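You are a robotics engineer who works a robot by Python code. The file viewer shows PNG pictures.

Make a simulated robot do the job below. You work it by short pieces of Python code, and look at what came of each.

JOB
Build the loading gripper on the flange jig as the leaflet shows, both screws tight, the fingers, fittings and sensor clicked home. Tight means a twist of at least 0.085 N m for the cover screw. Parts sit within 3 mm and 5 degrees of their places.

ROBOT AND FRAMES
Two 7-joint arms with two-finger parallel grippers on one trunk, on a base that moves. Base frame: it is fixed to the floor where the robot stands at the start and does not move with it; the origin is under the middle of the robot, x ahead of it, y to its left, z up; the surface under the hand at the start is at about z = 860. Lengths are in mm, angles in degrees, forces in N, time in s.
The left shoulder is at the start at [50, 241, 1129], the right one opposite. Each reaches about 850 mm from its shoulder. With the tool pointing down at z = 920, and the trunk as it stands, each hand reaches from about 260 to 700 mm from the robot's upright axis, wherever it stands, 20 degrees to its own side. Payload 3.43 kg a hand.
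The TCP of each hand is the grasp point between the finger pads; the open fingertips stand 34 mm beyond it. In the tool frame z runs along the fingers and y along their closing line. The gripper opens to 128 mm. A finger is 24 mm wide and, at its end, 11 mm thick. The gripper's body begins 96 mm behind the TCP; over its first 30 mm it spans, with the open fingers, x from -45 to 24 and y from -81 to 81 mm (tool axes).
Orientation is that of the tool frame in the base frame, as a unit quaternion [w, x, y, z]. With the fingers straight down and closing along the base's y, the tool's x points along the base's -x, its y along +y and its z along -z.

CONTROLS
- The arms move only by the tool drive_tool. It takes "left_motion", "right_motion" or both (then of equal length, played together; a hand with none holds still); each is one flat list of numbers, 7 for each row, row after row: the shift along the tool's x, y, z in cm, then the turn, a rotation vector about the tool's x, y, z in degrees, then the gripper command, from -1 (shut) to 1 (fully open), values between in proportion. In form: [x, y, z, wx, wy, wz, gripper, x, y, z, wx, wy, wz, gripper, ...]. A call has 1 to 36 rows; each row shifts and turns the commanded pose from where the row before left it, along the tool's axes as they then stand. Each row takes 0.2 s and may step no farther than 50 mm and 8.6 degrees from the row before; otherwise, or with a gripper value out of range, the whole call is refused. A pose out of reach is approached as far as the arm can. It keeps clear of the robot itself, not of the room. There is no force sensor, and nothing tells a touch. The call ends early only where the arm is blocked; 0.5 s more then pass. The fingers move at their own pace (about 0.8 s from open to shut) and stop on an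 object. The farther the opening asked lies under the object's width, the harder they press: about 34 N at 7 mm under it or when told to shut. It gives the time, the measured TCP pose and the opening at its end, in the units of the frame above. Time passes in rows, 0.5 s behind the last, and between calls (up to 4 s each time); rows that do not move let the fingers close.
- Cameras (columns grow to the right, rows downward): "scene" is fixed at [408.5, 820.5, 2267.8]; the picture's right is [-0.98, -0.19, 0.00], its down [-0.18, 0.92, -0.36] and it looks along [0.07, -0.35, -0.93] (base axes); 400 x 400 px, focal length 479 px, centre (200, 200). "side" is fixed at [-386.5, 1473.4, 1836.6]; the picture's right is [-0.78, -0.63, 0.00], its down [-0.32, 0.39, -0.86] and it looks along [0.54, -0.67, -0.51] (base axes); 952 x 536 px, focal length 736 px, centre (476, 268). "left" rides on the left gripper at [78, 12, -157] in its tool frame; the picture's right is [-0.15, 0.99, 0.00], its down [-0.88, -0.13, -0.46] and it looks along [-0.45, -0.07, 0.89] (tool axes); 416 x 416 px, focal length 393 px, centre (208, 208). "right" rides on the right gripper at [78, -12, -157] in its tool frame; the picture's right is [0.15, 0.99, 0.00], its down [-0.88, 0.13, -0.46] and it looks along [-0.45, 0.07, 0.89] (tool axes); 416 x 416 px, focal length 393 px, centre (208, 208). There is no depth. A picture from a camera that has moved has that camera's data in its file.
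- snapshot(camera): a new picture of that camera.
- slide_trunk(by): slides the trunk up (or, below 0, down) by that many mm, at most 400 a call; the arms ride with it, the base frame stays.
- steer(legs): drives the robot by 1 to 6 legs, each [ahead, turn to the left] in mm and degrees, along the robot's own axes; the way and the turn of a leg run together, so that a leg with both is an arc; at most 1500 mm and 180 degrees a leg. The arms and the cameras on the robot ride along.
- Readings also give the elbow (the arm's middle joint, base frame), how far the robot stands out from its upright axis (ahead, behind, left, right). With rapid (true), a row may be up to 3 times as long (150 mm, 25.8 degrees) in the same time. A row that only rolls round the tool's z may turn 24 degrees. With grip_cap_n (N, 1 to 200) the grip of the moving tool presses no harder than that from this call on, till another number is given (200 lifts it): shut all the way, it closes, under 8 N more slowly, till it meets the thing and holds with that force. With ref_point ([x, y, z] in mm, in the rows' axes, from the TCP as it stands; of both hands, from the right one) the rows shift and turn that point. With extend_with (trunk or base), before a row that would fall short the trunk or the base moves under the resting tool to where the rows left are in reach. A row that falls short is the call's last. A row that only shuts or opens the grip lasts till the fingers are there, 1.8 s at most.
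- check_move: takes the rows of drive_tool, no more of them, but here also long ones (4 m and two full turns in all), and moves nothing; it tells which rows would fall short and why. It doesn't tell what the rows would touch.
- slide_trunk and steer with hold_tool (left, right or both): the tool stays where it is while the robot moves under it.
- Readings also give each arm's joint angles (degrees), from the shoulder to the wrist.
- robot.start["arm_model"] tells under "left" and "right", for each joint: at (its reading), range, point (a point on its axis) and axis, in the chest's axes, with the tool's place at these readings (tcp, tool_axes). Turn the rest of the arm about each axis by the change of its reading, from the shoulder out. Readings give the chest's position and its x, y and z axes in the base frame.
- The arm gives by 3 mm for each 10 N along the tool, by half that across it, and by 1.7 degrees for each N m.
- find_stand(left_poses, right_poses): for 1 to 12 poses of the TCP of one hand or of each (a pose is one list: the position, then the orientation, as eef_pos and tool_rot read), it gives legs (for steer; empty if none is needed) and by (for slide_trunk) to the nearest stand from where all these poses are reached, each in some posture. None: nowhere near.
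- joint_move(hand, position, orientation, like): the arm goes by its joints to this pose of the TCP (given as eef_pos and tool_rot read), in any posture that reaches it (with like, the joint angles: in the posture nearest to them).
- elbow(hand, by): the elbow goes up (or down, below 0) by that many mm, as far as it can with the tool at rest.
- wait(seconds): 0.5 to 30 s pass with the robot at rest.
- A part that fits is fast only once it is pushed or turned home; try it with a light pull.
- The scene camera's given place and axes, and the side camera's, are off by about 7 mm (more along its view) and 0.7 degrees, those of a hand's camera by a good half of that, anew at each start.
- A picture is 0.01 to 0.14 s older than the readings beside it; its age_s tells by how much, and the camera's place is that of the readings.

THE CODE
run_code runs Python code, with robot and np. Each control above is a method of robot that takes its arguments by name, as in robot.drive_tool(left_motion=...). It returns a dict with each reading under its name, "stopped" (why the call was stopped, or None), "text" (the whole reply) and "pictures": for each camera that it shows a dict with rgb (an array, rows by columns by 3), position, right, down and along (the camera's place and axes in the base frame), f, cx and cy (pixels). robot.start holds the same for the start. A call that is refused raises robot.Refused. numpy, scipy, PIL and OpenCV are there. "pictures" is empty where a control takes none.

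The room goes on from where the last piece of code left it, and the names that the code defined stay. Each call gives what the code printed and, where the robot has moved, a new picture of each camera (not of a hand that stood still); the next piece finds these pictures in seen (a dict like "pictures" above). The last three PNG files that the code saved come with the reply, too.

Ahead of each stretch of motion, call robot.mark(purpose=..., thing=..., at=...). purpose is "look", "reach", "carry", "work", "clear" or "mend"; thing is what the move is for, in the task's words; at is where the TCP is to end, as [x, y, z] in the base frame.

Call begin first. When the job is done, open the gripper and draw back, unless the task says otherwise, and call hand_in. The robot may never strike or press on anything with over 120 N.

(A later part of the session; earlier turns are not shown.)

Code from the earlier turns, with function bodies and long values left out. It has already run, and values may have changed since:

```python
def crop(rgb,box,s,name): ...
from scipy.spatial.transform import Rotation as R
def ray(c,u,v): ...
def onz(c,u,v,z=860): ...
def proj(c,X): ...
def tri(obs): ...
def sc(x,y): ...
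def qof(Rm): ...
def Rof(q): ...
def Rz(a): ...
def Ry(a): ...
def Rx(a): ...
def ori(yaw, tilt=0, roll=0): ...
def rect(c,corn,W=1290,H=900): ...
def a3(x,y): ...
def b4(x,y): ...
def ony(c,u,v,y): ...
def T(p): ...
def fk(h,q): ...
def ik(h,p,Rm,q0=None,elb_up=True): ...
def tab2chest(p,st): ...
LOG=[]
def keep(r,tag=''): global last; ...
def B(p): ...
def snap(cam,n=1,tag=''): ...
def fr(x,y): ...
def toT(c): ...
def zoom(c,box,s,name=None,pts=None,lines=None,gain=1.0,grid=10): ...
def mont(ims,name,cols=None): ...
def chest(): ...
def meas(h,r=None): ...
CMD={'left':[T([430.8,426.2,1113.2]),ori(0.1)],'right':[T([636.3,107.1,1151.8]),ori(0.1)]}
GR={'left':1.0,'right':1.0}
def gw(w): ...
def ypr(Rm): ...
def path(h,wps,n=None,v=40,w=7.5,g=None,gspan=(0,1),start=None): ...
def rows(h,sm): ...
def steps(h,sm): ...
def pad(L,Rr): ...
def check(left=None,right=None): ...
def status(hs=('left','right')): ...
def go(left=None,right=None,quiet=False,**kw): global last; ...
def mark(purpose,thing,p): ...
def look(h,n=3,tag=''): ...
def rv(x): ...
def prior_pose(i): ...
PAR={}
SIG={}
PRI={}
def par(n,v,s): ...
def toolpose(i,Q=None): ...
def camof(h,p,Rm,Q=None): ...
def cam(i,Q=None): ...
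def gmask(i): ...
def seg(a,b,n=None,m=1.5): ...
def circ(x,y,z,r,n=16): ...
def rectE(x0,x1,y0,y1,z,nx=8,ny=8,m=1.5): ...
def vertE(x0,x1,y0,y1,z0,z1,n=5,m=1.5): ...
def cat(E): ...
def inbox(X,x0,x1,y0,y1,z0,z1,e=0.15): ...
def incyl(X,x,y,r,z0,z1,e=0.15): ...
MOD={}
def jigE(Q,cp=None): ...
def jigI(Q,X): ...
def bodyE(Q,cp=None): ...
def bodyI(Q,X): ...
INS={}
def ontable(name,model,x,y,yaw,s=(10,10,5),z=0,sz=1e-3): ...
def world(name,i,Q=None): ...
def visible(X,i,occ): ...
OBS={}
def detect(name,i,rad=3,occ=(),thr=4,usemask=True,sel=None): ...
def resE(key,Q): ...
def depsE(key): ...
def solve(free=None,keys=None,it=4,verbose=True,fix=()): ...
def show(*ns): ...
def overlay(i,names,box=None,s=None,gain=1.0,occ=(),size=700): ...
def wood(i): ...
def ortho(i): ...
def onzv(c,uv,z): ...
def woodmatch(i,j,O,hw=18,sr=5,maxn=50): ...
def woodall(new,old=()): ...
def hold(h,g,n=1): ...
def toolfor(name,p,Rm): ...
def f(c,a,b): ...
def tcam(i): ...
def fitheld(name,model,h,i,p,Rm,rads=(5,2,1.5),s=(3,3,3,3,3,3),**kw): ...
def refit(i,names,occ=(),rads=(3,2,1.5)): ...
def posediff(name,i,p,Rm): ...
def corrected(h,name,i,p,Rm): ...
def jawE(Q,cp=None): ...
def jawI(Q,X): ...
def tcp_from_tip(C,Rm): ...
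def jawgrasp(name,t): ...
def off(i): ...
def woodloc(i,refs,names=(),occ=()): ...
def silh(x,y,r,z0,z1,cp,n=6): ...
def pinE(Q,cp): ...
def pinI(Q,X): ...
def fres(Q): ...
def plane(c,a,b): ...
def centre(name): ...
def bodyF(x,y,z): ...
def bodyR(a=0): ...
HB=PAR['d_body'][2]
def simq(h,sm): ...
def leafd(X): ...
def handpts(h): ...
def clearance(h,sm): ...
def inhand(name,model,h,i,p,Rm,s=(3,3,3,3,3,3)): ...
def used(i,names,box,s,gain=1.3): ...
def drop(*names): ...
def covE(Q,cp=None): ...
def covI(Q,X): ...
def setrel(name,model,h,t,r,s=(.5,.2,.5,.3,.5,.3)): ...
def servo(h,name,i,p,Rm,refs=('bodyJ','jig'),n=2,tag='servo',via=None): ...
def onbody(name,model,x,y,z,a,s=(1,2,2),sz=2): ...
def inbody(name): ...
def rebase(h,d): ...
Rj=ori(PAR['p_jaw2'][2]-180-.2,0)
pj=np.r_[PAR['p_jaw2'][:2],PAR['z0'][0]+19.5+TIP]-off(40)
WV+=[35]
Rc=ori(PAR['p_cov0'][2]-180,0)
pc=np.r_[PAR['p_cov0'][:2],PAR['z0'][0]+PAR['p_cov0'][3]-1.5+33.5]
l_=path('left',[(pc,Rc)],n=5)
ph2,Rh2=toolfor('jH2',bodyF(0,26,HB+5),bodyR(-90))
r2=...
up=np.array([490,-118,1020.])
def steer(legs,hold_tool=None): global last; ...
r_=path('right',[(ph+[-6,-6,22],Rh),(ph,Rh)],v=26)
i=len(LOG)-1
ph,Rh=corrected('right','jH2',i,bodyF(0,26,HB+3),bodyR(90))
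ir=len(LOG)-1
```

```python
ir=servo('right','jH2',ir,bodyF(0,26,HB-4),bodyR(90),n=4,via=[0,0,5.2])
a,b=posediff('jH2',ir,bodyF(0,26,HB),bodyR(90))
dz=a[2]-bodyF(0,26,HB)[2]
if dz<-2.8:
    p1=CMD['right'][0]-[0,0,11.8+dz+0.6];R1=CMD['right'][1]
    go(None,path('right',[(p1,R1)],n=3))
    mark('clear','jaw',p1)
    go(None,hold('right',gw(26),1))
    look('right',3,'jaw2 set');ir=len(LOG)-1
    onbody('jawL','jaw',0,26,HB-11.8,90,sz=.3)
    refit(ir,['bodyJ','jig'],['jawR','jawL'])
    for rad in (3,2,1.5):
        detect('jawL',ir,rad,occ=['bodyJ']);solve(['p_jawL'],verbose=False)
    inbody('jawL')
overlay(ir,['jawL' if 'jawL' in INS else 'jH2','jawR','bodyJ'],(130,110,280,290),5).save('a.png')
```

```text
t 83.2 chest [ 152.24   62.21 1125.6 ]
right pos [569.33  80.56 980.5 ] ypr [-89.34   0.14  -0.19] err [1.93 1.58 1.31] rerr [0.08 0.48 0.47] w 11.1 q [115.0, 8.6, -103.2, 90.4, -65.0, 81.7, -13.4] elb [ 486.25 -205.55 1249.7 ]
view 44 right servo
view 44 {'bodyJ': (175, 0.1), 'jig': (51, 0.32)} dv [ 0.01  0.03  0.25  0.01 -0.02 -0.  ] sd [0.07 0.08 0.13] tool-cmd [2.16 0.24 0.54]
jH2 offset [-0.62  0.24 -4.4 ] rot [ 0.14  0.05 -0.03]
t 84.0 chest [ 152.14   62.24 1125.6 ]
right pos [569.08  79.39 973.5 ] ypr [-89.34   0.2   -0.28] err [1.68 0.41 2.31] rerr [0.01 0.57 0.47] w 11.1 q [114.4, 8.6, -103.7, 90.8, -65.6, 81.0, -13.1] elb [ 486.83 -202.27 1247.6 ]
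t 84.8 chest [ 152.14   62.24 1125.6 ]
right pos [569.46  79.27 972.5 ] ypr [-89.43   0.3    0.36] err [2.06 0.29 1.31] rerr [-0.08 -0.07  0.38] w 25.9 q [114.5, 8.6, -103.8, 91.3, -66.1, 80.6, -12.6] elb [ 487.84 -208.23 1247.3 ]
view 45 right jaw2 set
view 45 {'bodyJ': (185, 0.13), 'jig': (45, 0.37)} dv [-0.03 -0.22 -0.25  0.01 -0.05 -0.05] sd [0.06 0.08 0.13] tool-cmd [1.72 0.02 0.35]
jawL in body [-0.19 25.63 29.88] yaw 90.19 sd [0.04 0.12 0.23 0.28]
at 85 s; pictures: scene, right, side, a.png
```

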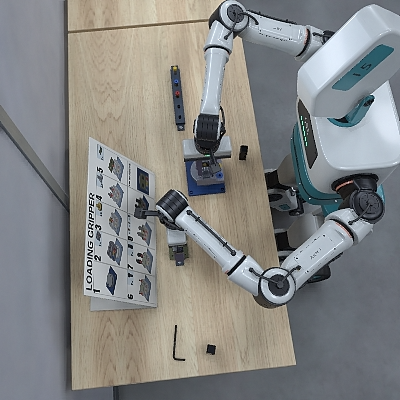

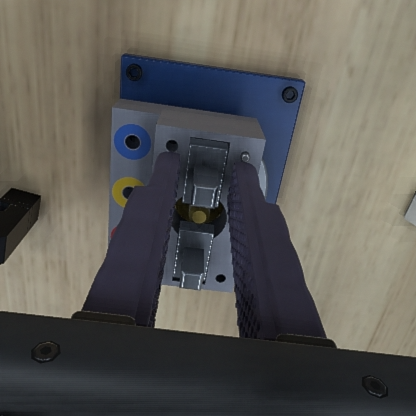

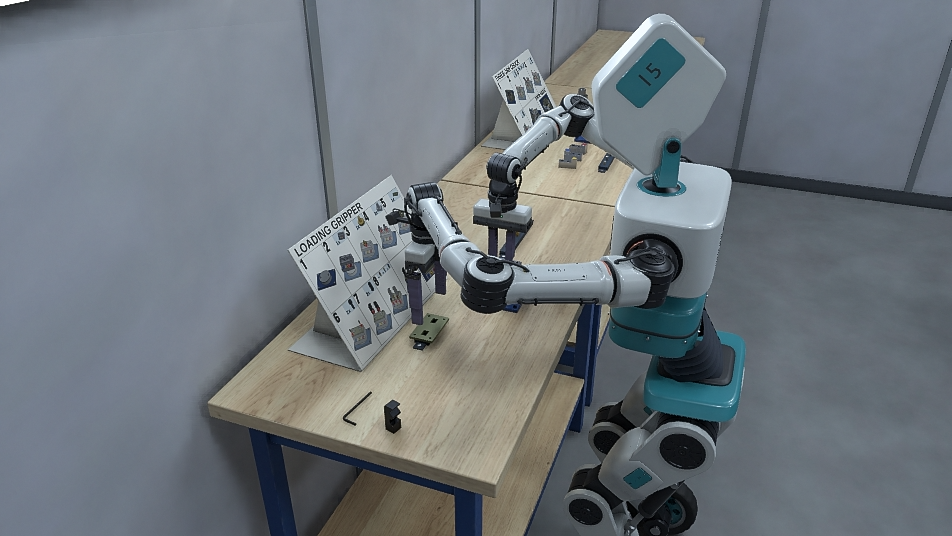

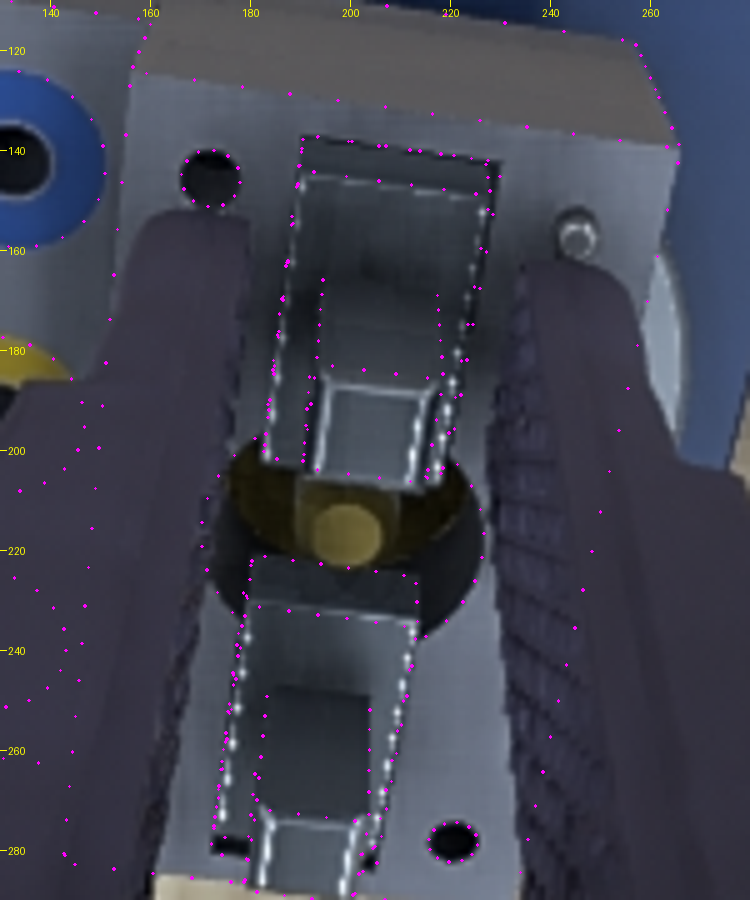

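```python
mont([zoom(LOG[0],(165,225,345,285),7,gain=1.6,grid=10),zoom(LOG[4],(0,35,190,95),7,gain=1.6,grid=10)],'a.png',1)
mont([zoom(LOG[42],(275,265,335,335),9,gain=1.8),zoom(LOG[42],(50,135,120,210),9,gain=2.2),zoom(LOG[23],(0,40,85,125),8,gain=2.2)],'b.png',3)
for n,obs in dict(s2=[(4,145.8,73.3),(42,301,320)],s1=[(0,304,246.3),(4,105.7,68.5)],red=[(0,271,256.5),(4,58.3,64)],blue=[(0,234.3,261.8),(4,11,57.5)]).items():
    print(n,tri([(cam(i),u,v) for i,u,v in obs]))
```

```text
s2 (array([ 632.46, -147.37,  882.18]), [[0.0, 0.3], [-0.3, 0.0]])
s1 (array([ 633.47, -188.48,  881.72]), [[-0.1, 0.1], [0.1, -0.1]])
red (array([ 633.99, -232.32,  894.22]), [[-0.0, 0.0], [0.0, -0.0]])
blue (array([ 634.93, -278.63,  894.1 ]), [[0.1, -0.2], [-0.2, 0.2]])
at 85 s; pictures: a.png
```

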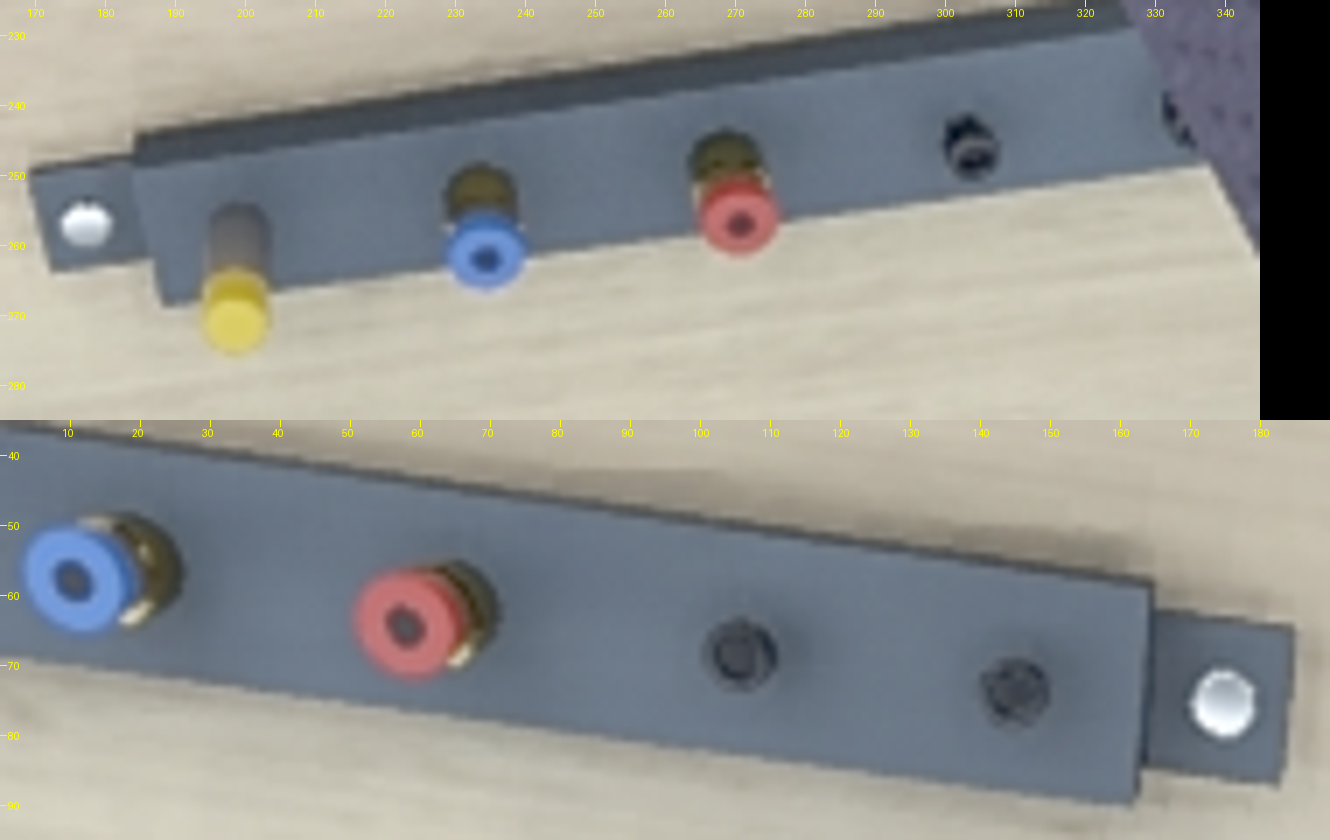

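```python
rebase('right',[1.8,0.2,0.6])
look('left',3,'precover2');ic=len(LOG)-1
woodloc(ic,[35,5,2,3],['cov0'])
o=off(ic);dR=toolpose(ic)[1]@CMD['left'][1].T;print(o,R.from_matrix(dR).as_rotvec(degrees=True))
Rc=dR.T@ori(PAR['p_cov0'][2]-180,0);pc=np.r_[PAR['p_cov0'][:2],PAR['z0'][0]+PAR['p_cov0'][3]-1.3+33.5]-o
Rs=ori(-29,0);pres=np.array([632.5,-147.4,945.])
p0=CMD['right'][0]
r_=path('right',[(p0+[0,0,30],CMD['right'][1]),(np.array([600,-30,1005]),ori(-62,0)),(pres,Rs)],v=36,g=gw(24))
l_=path('left',[(pc,Rc)],n=7,g=gw(112))
l_=hold('left',GR['left'],3)+l_
check(l_,r_)
mark('reach','cover',pc)
go(l_,r_)
look('left',3,'atcover');ic=len(LOG)-1;look('right',4,'prescrew');isx=len(LOG)-1
woodloc(ic,[35,5,2,3],['cov0'])
p,Rm=toolpose(ic);a,b=INS['cov0'][1](PAR,0);print('cover in tool',Rm.T@(a-p),R.from_matrix(Rm.T@b).as_euler('ZYX',degrees=True))
mont([overlay(ic,['cov0'],(60,90,360,250),3,gain=1.4),zoom(cam(isx),(150,80,270,190),7,gain=2)],'a.png')
```

```text
view 46 left precover2
view 46 [22, 21, 12, 3] dv [-0.34  0.59 -0.54  0.03 -0.03 -0.07] sd [0.07 0.09 0.14] tool-cmd [-1.72  1.96 -0.36]
[-1.72  1.96 -0.36] [-0.08  0.17  0.24]
left (11, np.float64(11.0), np.float64(0.1))
right (11, np.float64(37.4), np.float64(7.1))
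every row is in reach
t 87.7 chest [ 152.09   61.73 1123.5 ]
left pos [672.56 273.52 903.3 ] ypr [-178.81   -0.      0.  ] err [-0.59  1.01 -1.59] rerr [-0.08  0.17  0.52] w 112.2 q [91.1, 39.1, -88.6, 87.1, 90.8, -92.0, -130.9] elb [ 454.35  484.64 1129.3 ]
right pos [ 635.66 -146.45  943.2 ] ypr [-28.59  -0.35   0.08] err [ 3.16  0.95 -1.8 ] rerr [0.24 0.27 0.41] w 25.0 q [107.0, 42.4, -103.2, 96.2, -77.3, 87.1, -99.2] elb [ 437.92 -371.15 1190.5 ]
view 47 left atcover
view 48 right prescrew
view 47 [0, 0, 0, 0] dv [-0.28  0.18 -0.15 -0.02  0.01 -0.04] sd [0.06 0.05 0.14] tool-cmd [-2.39  1.57 -0.7 ]
cover in tool [ 0.72 -0.42 31.86] [   0.28    0.08 -179.91]
at 88 s; pictures: scene, right, left, side, a.png
```

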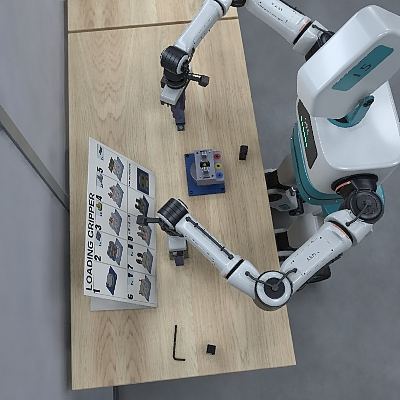

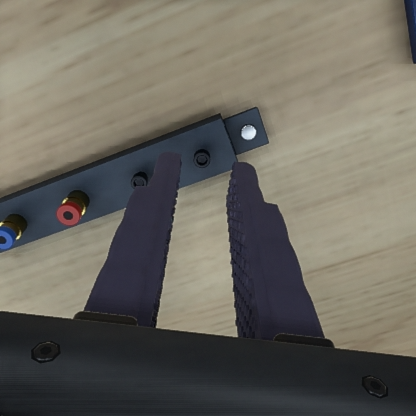

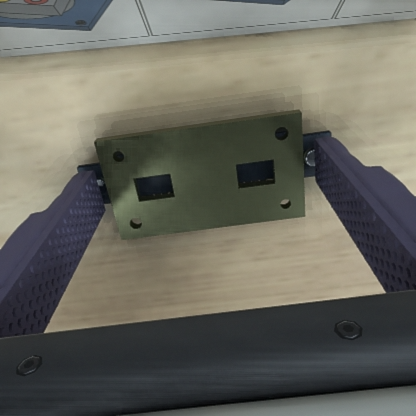

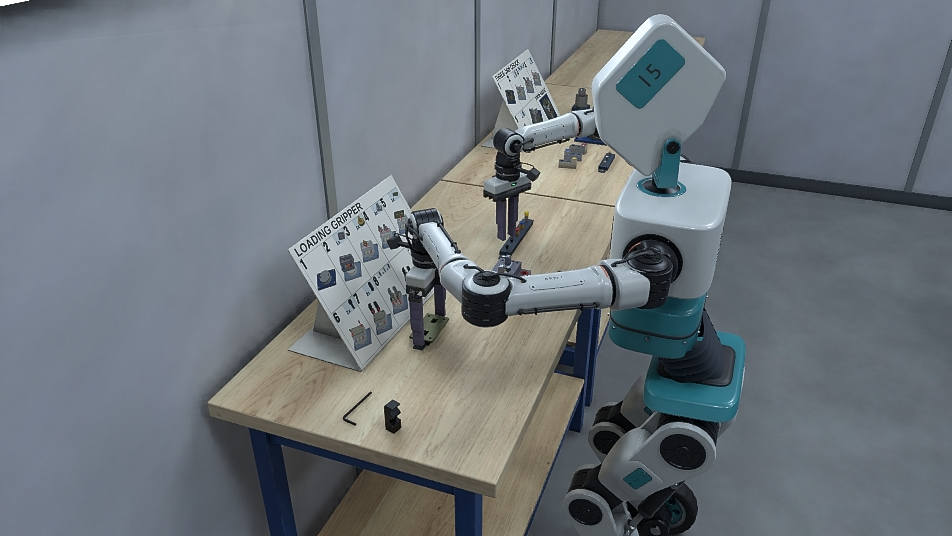

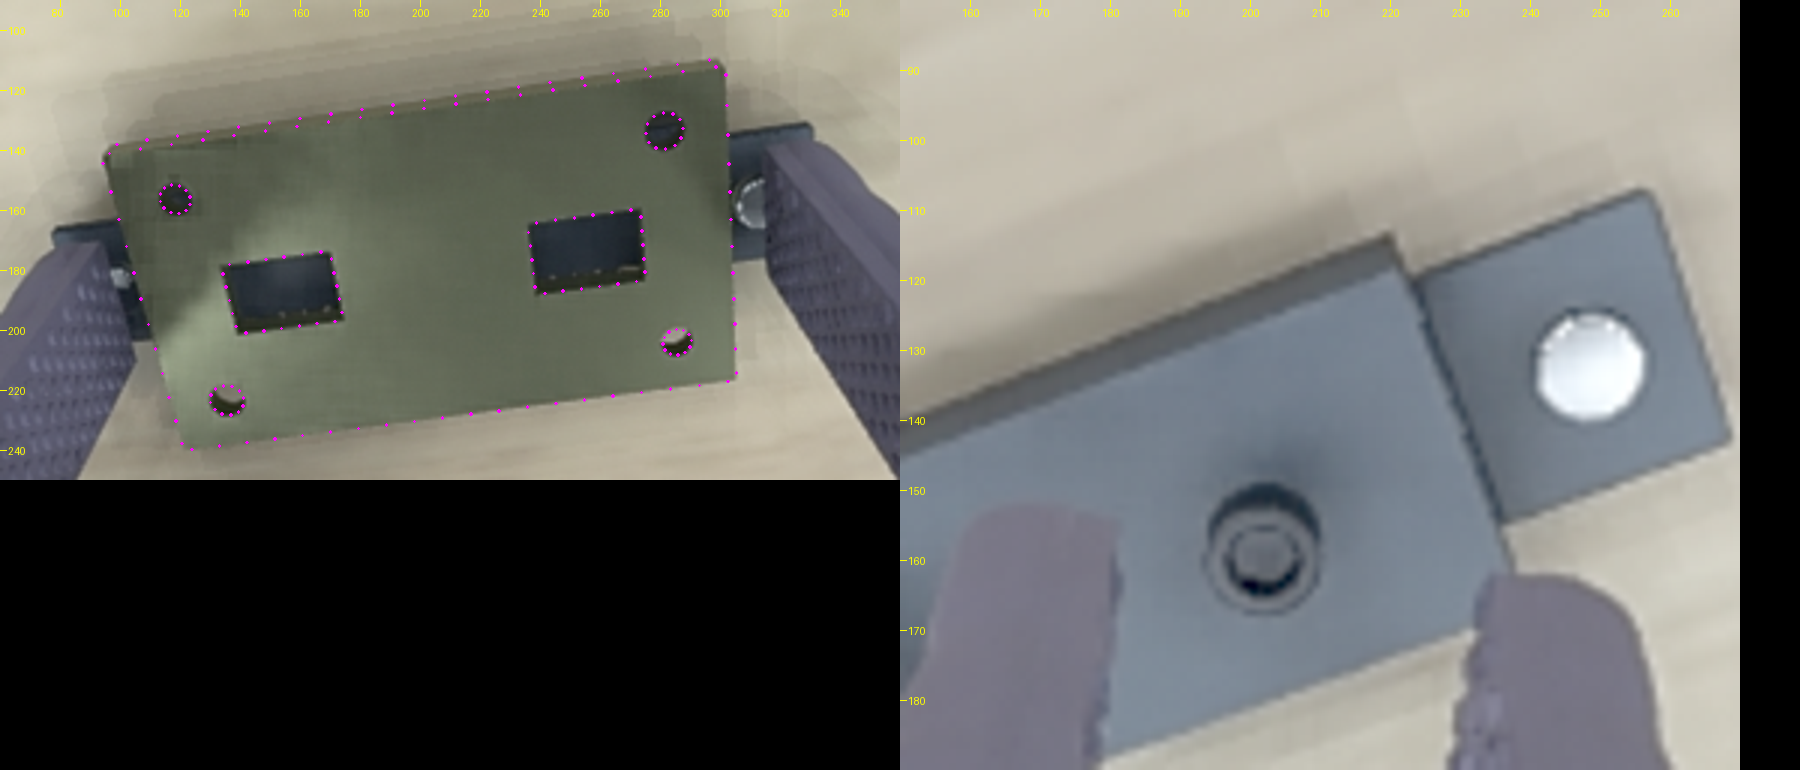

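```python
mark('reach','cover',CMD['left'][0])
go(hold('left',-1,2),None)
look('left',3,'gripcover');i=len(LOG)-1
inhand('cH0','cov','left',ic,*INS['cov0'][1](PAR,0))
fitheld('cH','cov','left',i,*INS['cH0'][1](PAR,i),s=(1,1,.5,.4,.4,1))
assert 97<last['left_grip_width']<101.5
rebase('left',[-1.9,1.6,-0.5])
ph,Rh=toolfor('cH',bodyF(0,0,HB+27),bodyR(0));Rh=dR.T@Rh;print(ph,ypr(Rh))
p0=CMD['left'][0]
l_=path('left',[(p0+[0,0,28],CMD['left'][1]),(np.array([635,195,990]),Rh),(ph+[4,12,10],Rh),(ph,Rh)],v=26)
check(l_+path('left',[(ph-[0,0,26],Rh)],start=(ph,Rh),n=2),None)
print([np.round(p-[0,0,34]).tolist() for p,_,_ in l_])
```

```text
t 88.7 chest [ 152.09   61.73 1123.5 ]
left pos [672.62 273.39 903.4 ] ypr [-179.05    0.02    0.11] err [-0.52  0.88 -1.49] rerr [-0.19  0.19  0.27] w 99.3 q [91.0, 39.1, -88.5, 87.1, 90.8, -92.1, -131.1] elb [ 454.35  484.64 1129.3 ]
view 49 left gripcover
cH 162 res 0.19094881105727385 d [ 0.01  0.44 -0.06  0.17  0.16 -0.14] sd [0.08 0.04 0.17 0.23 0.21 0.09] rel [ 0.73  0.02 31.8 ]
[569.35  52.82 990.1 ] [-179.48    0.06    0.18]
left (16, np.float64(28.2), np.float64(0.1))
every row is in reach
[[671.0, 274.0, 881.0], [671.0, 274.0, 899.0], [668.0, 267.0, 917.0], [660.0, 249.0, 933.0], [649.0, 226.0, 946.0], [639.0, 203.0, 954.0], [629.0, 183.0, 958.0], [619.0, 162.0, 960.0], [608.0, 140.0, 963.0], [597.0, 118.0, 964.0], [587.0, 96.0, 965.0], [578.0, 76.0, 966.0], [572.0, 60.0, 964.0], [569.0, 53.0, 956.0]]
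at 89 s; pictures: scene, left, side
```

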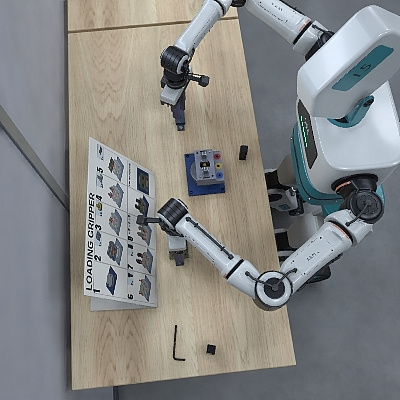

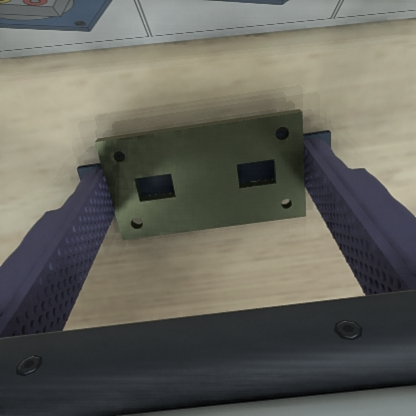

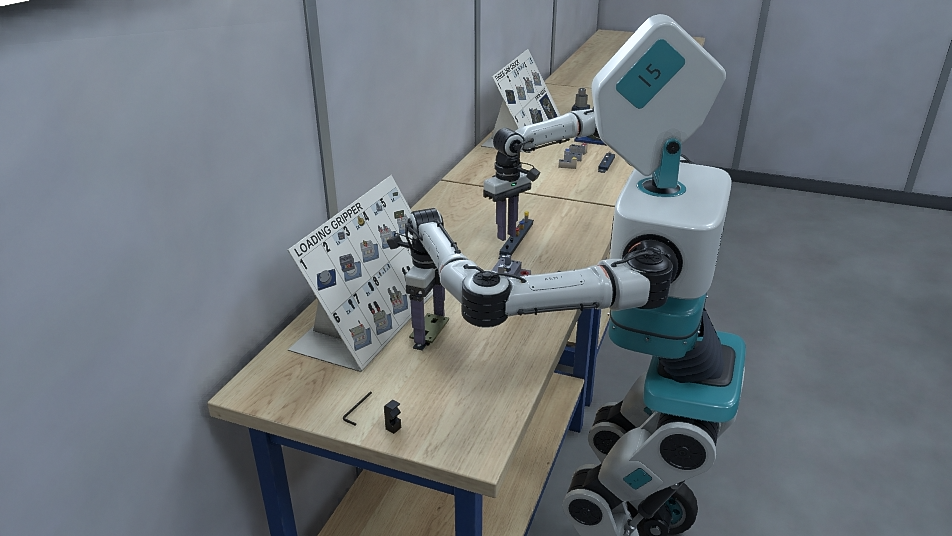

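```python
mark('carry','cover',ph)
go(l_[:2],None)
look('left',2,'liftcover');i=len(LOG)-1
fitheld('cH1','cov','left',i,*INS['cH'][1](PAR,i),s=(1,1,1,1,1,1))
assert np.abs(PAR['h_cH1'][:3]).max()<.8
go(l_[2:],None)
look('left',3,'hovercover');il=len(LOG)-1
fitheld('cH2','cov','left',il,*INS['cH'][1](PAR,il),s=(1,1,1,1,1,1))
refit(il,['bodyJ','jig'],['cH2'],rads=(4,3,2,1.5))
posediff('cH2',il,bodyF(0,0,HB),bodyR(0));posediff('cH',il,bodyF(0,0,HB),bodyR(0))
overlay(il,['cH2','bodyJ','jig'],(60,0,360,260),4,gain=1.3).save('a.png')
```

```text
t 89.6 chest [ 153.43   61.32 1127.1 ]
left pos [671.42 273.55 932.6 ] ypr [-179.06    0.15    0.21] err [ 0.18 -0.54 -0.76] rerr [-0.29  0.32  0.27] w 99.3 q [93.8, 38.9, -88.0, 86.6, 92.8, -94.4, -131.3] elb [ 453.81  483.55 1142.4 ]
view 50 left liftcover
cH1 153 res 0.18585962209496143 d [-0.01 -0.09  0.01 -0.07  0.21 -0.04] sd [0.09 0.05 0.21 0.29 0.25 0.11] rel [ 0.71 -0.08 31.81]
t 92.3 chest [ 153.09   62.26 1123.3 ]
left pos [572.57  52.18 989.7 ] ypr [-179.4     0.54    0.5 ] err [ 3.22 -0.64 -0.4 ] rerr [-0.32  0.48  0.09] w 99.3 q [100.9, 11.1, -84.3, 90.5, 101.4, -97.2, -98.8] elb [ 505.45  343.63 1181.2 ]
view 51 left hovercover
cH2 158 res 0.22913196487072596 d [ 0.11  0.07 -0.23  0.15  0.16  0.11] sd [0.09 0.05 0.19 0.27 0.25 0.11] rel [ 0.84  0.08 31.57]
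view 51 {'bodyJ': (66, 0.23), 'jig': (68, 0.41)} dv [-0.69  0.32  0.54  0.02  0.07 -0.02] sd [0.1  0.11 0.21] tool-cmd [ 1.26 -0.27  0.12]
cH2 offset [ 1.19 -0.46 27.35] rot [-0.07  0.14 -0.27]
cH offset [ 1.08 -0.4  27.12] rot [-0.21  0.31 -0.16]
at 92 s; pictures: scene, left, side, a.png
```

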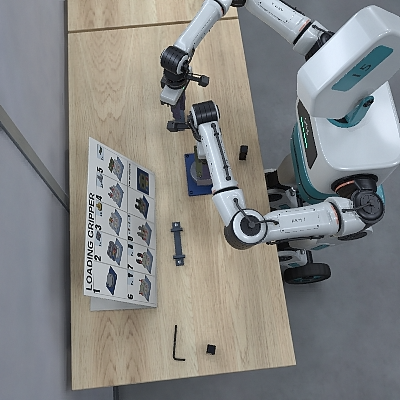

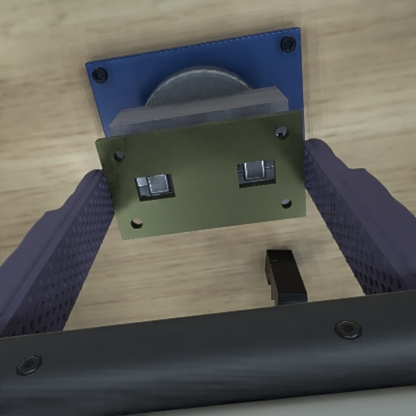

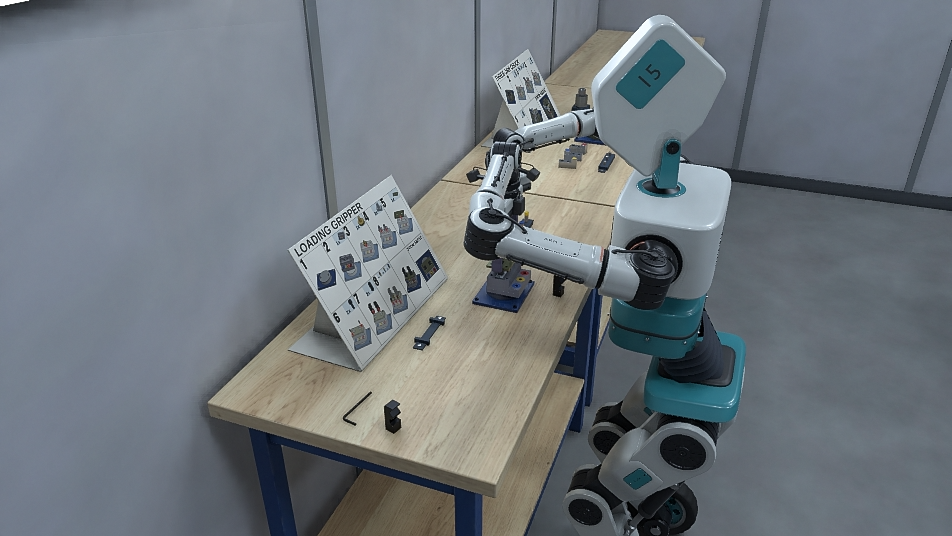

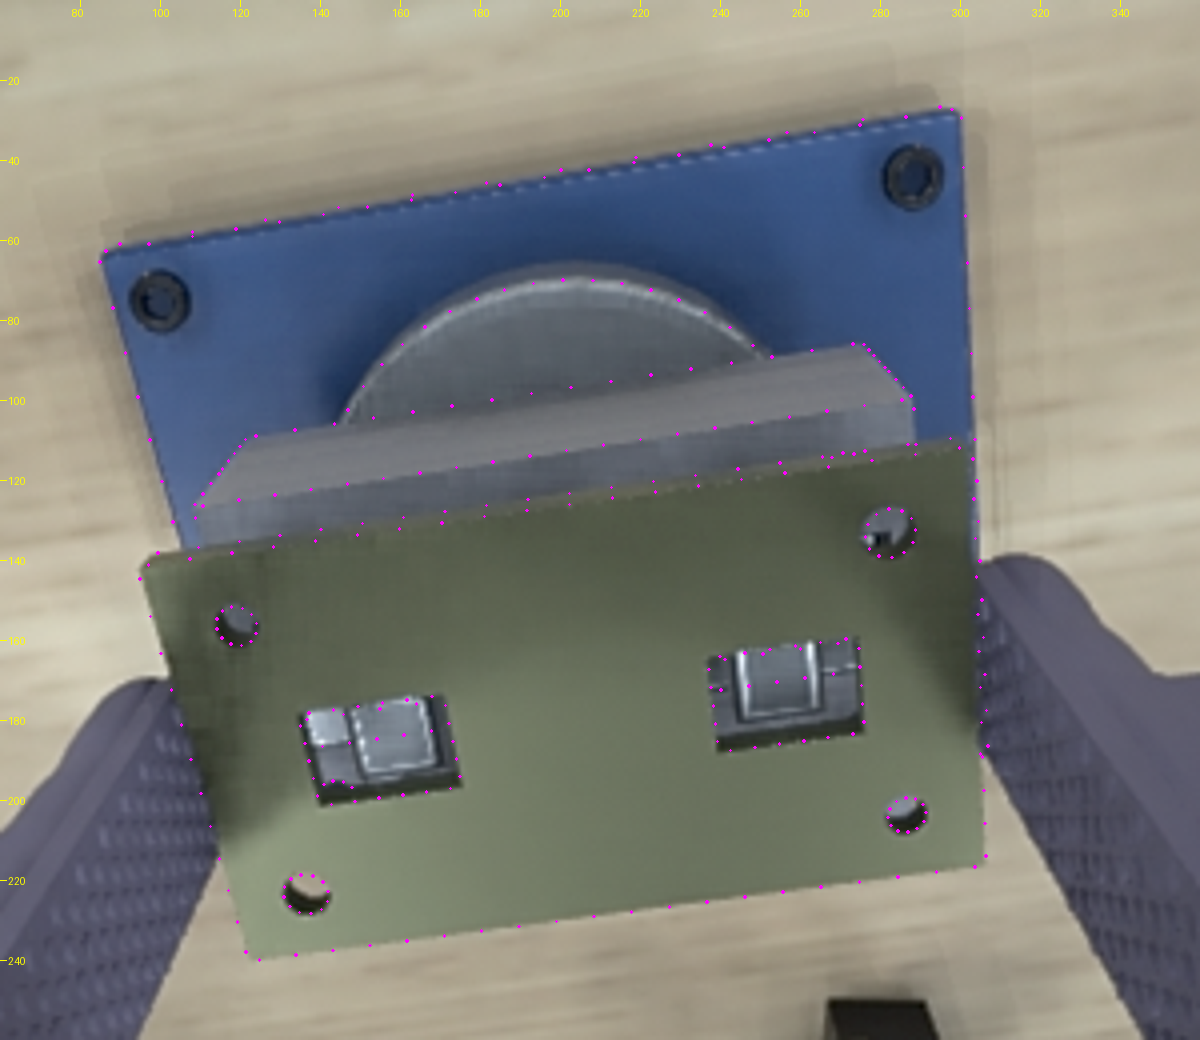

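```python
def resE(key,Q):
    k,pts,nn,ws=OBS[key];X,_=world(key[0],key[1],Q)
    return ((proj(cam(key[1],Q),X[k])-pts)*nn).sum(1)*ws/0.5*(0.6 if key[0]=='jig' else 1)
for n,obs in dict(pinL=[(36,249.5,90),(43,241.5,149.7),(29,116.5,132.3)]).items():
    X,e=tri([(cam(i),u,v) for i,u,v in obs]);print(n,bodyR().T@(X-bodyF(0,0,HB)),e)
mark('carry','cover',CMD['left'][0]-[0,0,25])
il=servo('left','cH2',il,bodyF(0,0,HB+7.5),bodyR(0),n=6,via=[0,0,17.5])
fitheld('cH3','cov','left',il,*INS['cH2'][1](PAR,il),s=(1,1,1,1,1,1))
posediff('cH2',il,bodyF(0,0,HB),bodyR(0));posediff('cH3',il,bodyF(0,0,HB),bodyR(0))
overlay(il,['cH2','bodyJ','jig'],(60,0,360,260),4,gain=1.3).save('a.png')
```

```text
pinL [18.91 40.34  2.56] [[-0.0, 0.5], [-0.1, 0.1], [-0.7, 0.2]]
t 93.8 chest [ 153.09   62.26 1123.3 ]
left pos [571.39  53.79 970.8 ] ypr [-178.94   -0.04    0.47] err [3.32 0.57 0.56] rerr [-0.36  0.04  0.27] w 99.3 q [99.1, 11.9, -85.5, 92.6, 99.2, -95.4, -97.4] elb [ 503.35  345.64 1172.2 ]
view 52 left servo
view 52 {'bodyJ': (98, 0.07), 'jig': (65, 0.32)} dv [-1.03  0.1   0.14 -0.01  0.06 -0.03] sd [0.07 0.1  0.14] tool-cmd [1.49 0.46 0.53]
cH3 146 res 0.2077669786377225 d [-0.17 -0.05  0.36 -0.11 -0.27 -0.08] sd [0.08 0.04 0.18 0.26 0.25 0.1 ] rel [ 0.66  0.03 31.93]
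cH2 offset [0.41 0.66 7.91] rot [-0.11 -0.3   0.18]
cH3 offset [0.23 0.71 7.55] rot [-0.22 -0.03  0.26]
at 94 s; pictures: scene, left, side, a.png
```

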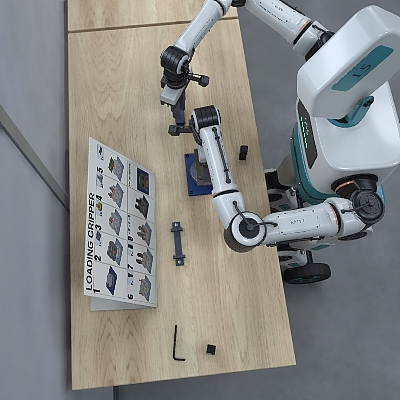

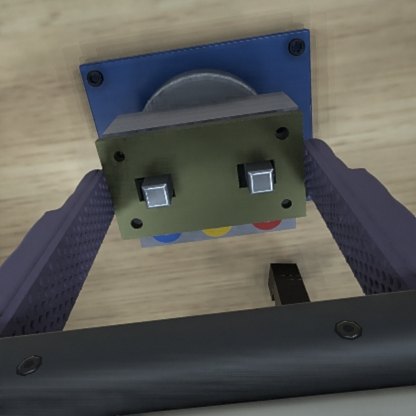

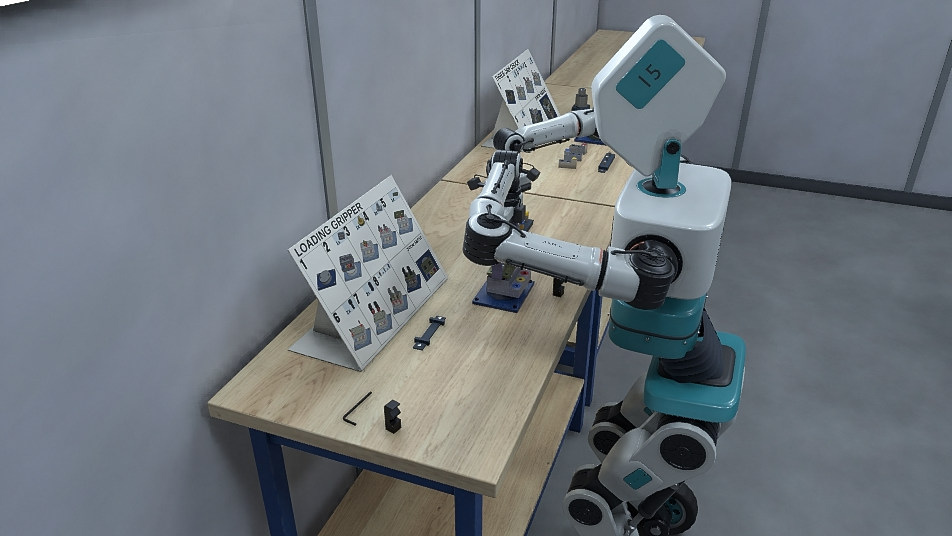

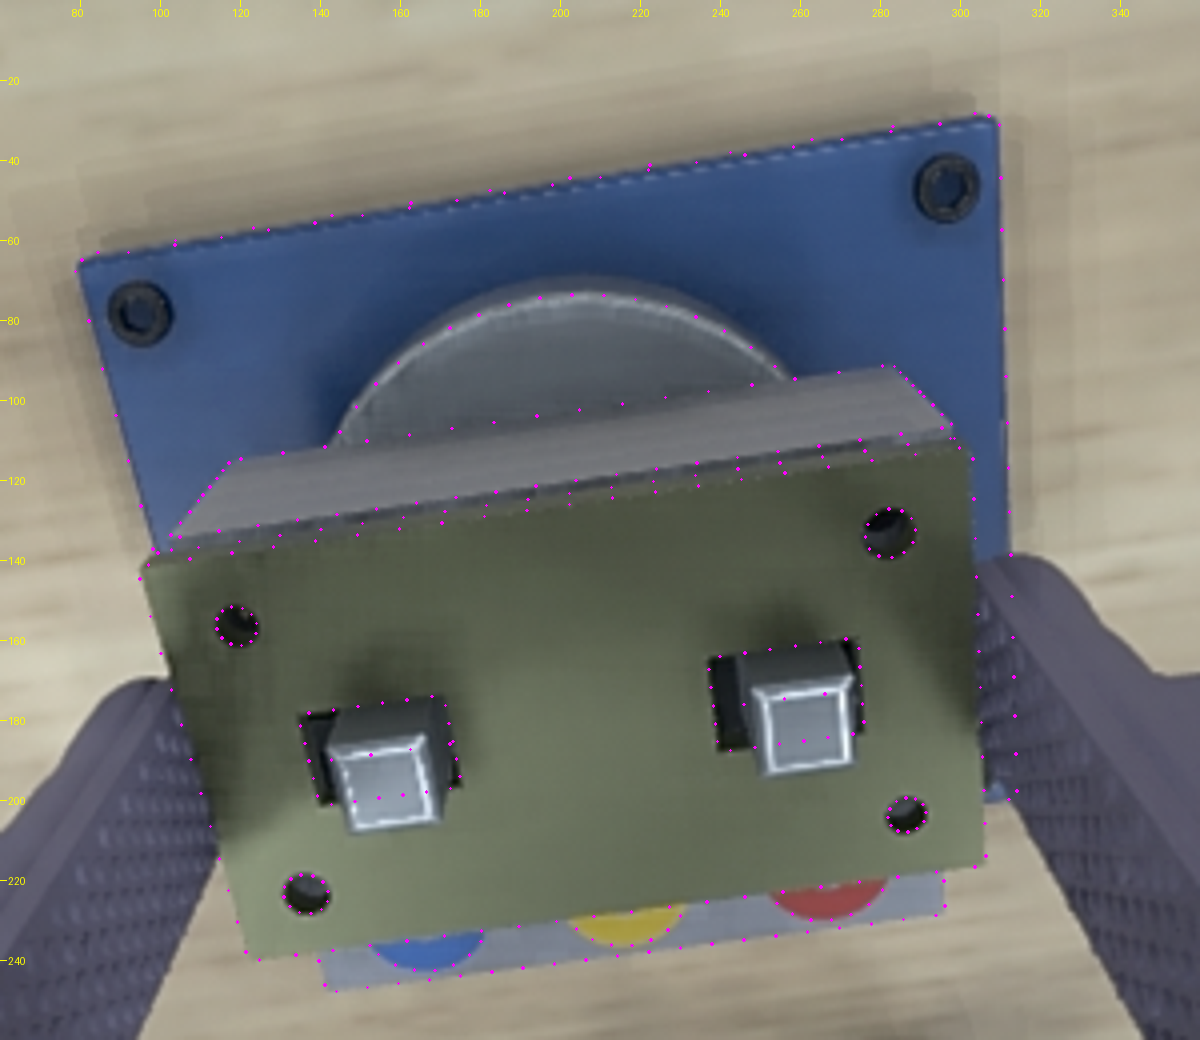

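```python
il=servo('left','cH3',il,bodyF(0,0.1,HB+1.0),bodyR(0),n=4,via=[0,0,4])
a,b=posediff('cH3',il,bodyF(0,0,HB),bodyR(0))
overlay(il,['cH3','bodyJ','jig'],(60,60,360,260),4,gain=1.3).save('a.png')
```

```text
t 94.8 chest [ 152.78   62.25 1123.3 ]
left pos [569.39  54.09 966.  ] ypr [-179.05   -0.11    0.02] err [1.53 1.59 2.31] rerr [-0.13 -0.06  0.41] w 99.3 q [98.7, 11.4, -86.0, 92.5, 98.7, -95.3, -97.3] elb [ 505.45  344.99 1173.2 ]
view 53 left servo
view 53 {'bodyJ': (104, 0.09), 'jig': (65, 0.26)} dv [-0.14 -0.83 -0.26 -0.01  0.07 -0.01] sd [0.07 0.09 0.14] tool-cmd [1.21 0.18 2.05]
cH3 offset [-0.18 -0.04  2.53] rot [ 0.24 -0.19  0.23]
at 95 s; pictures: scene, left, side, a.png
```

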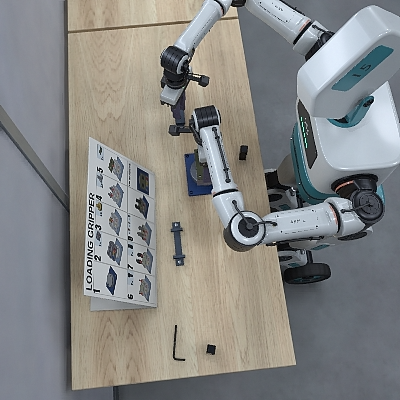

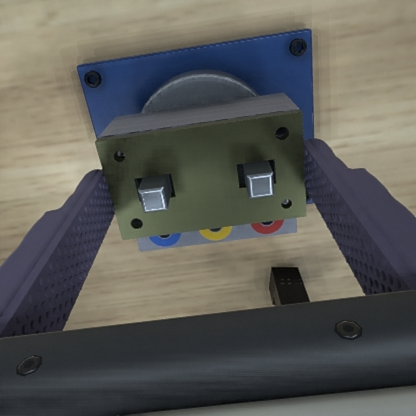

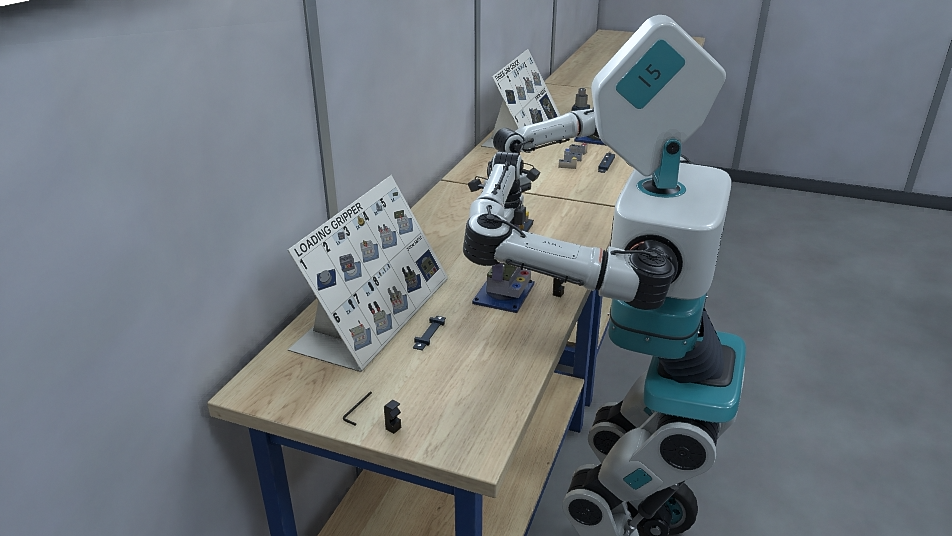

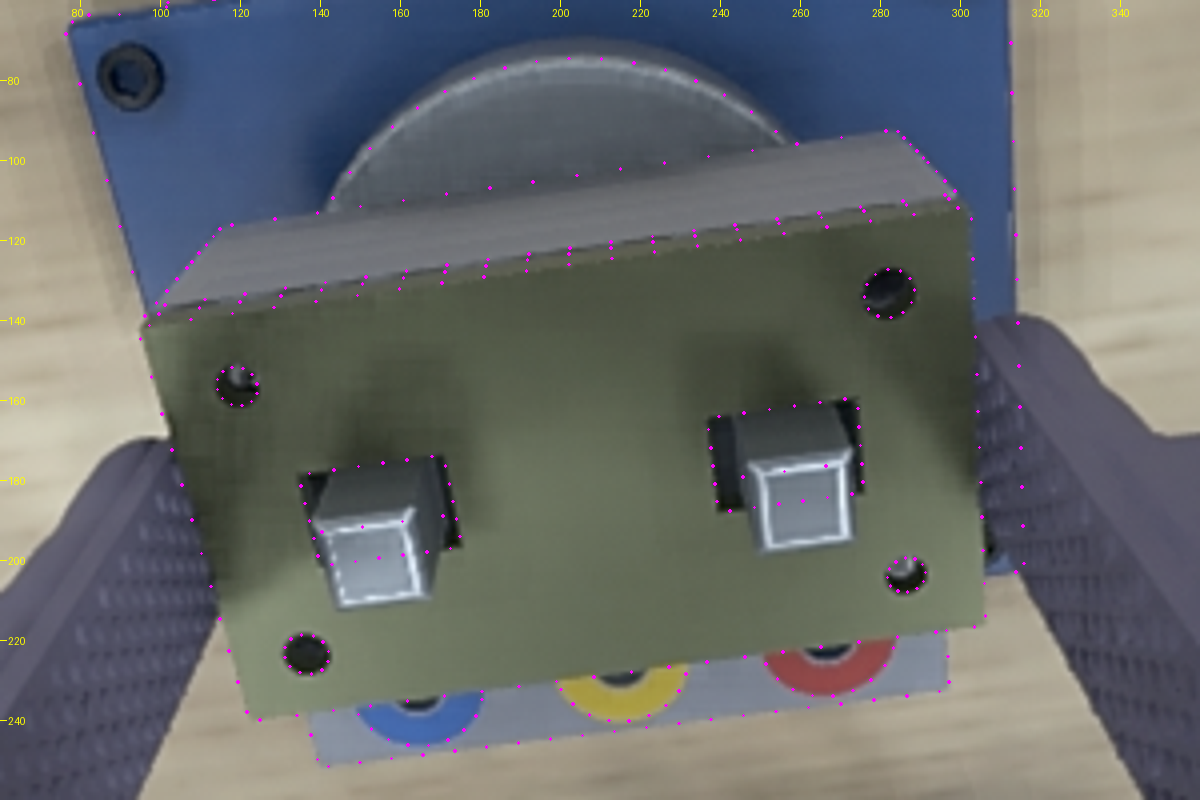

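```python
mark('clear','cover',CMD['left'][0])
p1=CMD['left'][0]+[0,0,1.2]
go([(p1,CMD['left'][1],gw(114))],None)
look('left',3,'cover set');il=len(LOG)-1
onbody('covJ','cov',0,0,HB,0)
refit(il,['bodyJ','jig'],['covJ','jawL','jawR'])
fitheld('cT','cov','left',il,*INS['covJ'][1](PAR,0),s=(1,1,2,1,1,1),occ=['jawL','jawR'])
posediff('cT',il,bodyF(0,0,HB),bodyR(0))
for rad in (3,2,1.5):
    detect('covJ',il,rad,occ=['jawL','jawR']);solve(['p_covJ'],verbose=False)
inbody('covJ')
overlay(il,['covJ','bodyJ','jig','jawL','jawR'],(60,60,360,260),4,gain=1.3).save('a.png')
```

```text
t 95.4 chest [ 153.09   62.26 1123.2 ]
left pos [569.51  53.11 965.  ] ypr [-179.05   -0.      0.  ] err [1.65 0.62 0.11] rerr [-0.11  0.05  0.41] w 114.1 q [98.6, 11.4, -86.0, 92.5, 98.7, -95.3, -97.2] elb [ 504.13  344.77 1168.4 ]
view 54 left cover set
view 54 {'bodyJ': (106, 0.09), 'jig': (72, 0.24)} dv [-0.26 -0.73  0.04 -0.03  0.09 -0.03] sd [0.07 0.09 0.14] tool-cmd [1.04 0.09 0.19]
cT 160 res 0.19855731505816485 d [-0.1   0.09 -0.89 -0.14 -0.12 -0.04] sd [0.08 0.04 0.17 0.25 0.24 0.09] rel [ 0.94  0.04 32.89]
cT offset [-0.1  -0.09  0.89] rot [-0.15  0.12  0.04]
covJ in body [-0.09 -0.1  42.59] yaw 0.01 sd [0.06 0.04 0.05 0.14]
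at 95 s; pictures: scene, left, side, a.png
```

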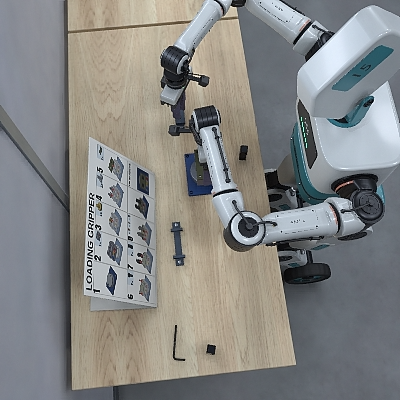

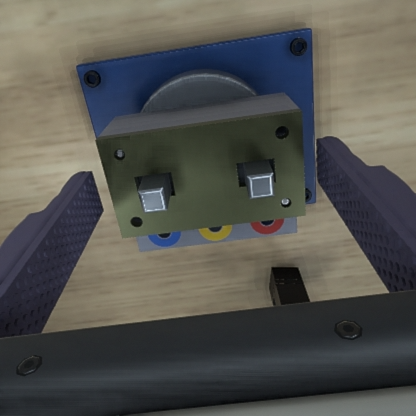

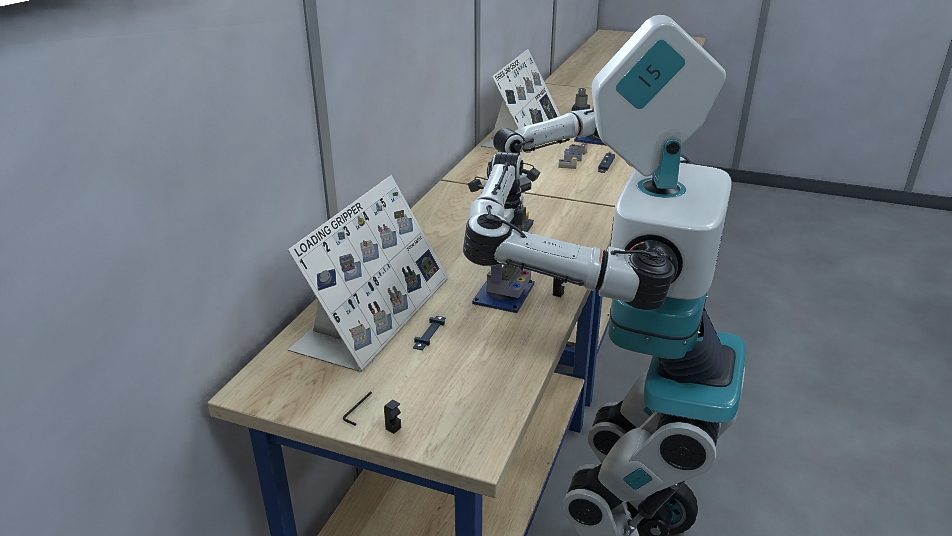

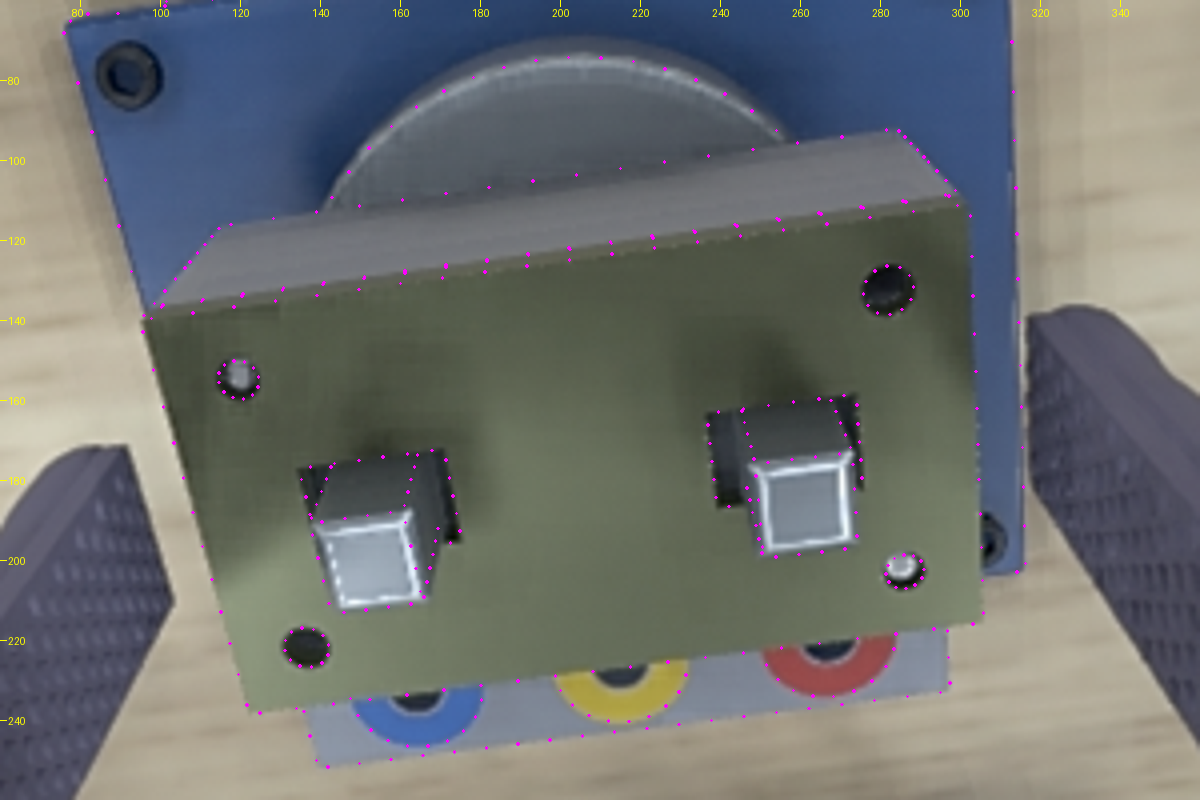

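```python
drop('covJ');isx=48
par('d_rack',[15,110,14],[2,5,3])
def rackE(Q,cp=None):
    a,L,H=Q['d_rack'];return cat(rectE(-a,a,-2*L,0,H,8,60)+[seg((x,-2*L,0),(x,0,0),60) for x in(-a,a)])
def rackI(Q,X):
    a,L,H=Q['d_rack'];return inbox(X,-a,a,-2*L,0,-3,H)
MOD['rack']=(rackE,rackI,['d_rack'])
woodloc(isx,[0,4,8,12,40,42])
A,e=tri([(cam(4),164,58.8),(cam(48),220.5,118)]);B_,e2=tri([(cam(4),162.2,89.5),(cam(48),238,160)]);print(A,B_,e,e2)
print(onz(cam(0),183.8,247.5,A[2]),onz(cam(0),188,268.5,A[2]))
for n,obs in dict(s2=[(4,145.8,73.3),(42,301,320),(48,201.9,159.8)],s1=[(0,304,246.5),(4,105.5,68.5),(48,139.3,181.5)],red=[(0,271,256.7),(4,58.2,64.1),(48,67.5,215.3)]).items():
    print(n,tri([(cam(i),u,v) for i,u,v in obs]))
mont([zoom(cam(48),(120,140,230,200),10,gain=2),zoom(cam(13),(0,160,60,220),10,gain=1.3)],'a.png')
print([onz(cam(13),u,v,861.5) for u,v in((15,177),(26,195.5),(0,199.5))])
```

```text
view 48 [0, 13, 0, 0, 0, 5] dv [ 0.03 -0.76  0.52 -0.01 -0.03 -0.02] sd [0.15 0.14 0.28] tool-cmd [ 3.02 -0.26 -1.37]
[ 616.37 -130.96  874.48] [ 651.3  -131.08  854.66] [[-0.0, 0.0], [0.1, -0.0]] [[0.5, -0.0], [-0.7, 0.4]]
[ 616.89 -341.63  874.48] [ 650.63 -342.04  874.48]
s2 (array([ 632.99, -148.05,  881.74]), [[-0.6, 0.7], [-0.0, 0.2], [0.7, -1.7]])
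s1 (array([ 633.51, -188.55,  882.11]), [[-0.0, 0.1], [0.1, 0.0], [-0.2, -0.1]])
red (array([ 634.05, -232.4 ,  894.88]), [[-0.0, 0.2], [-0.2, 0.0], [0.2, -0.5]])
[array([676.34, 606.72, 861.5 ]), array([707.81, 597.94, 861.5 ]), array([706.11, 568.99, 861.5 ])]
at 95 s; pictures: none, as the robot has not moved
```

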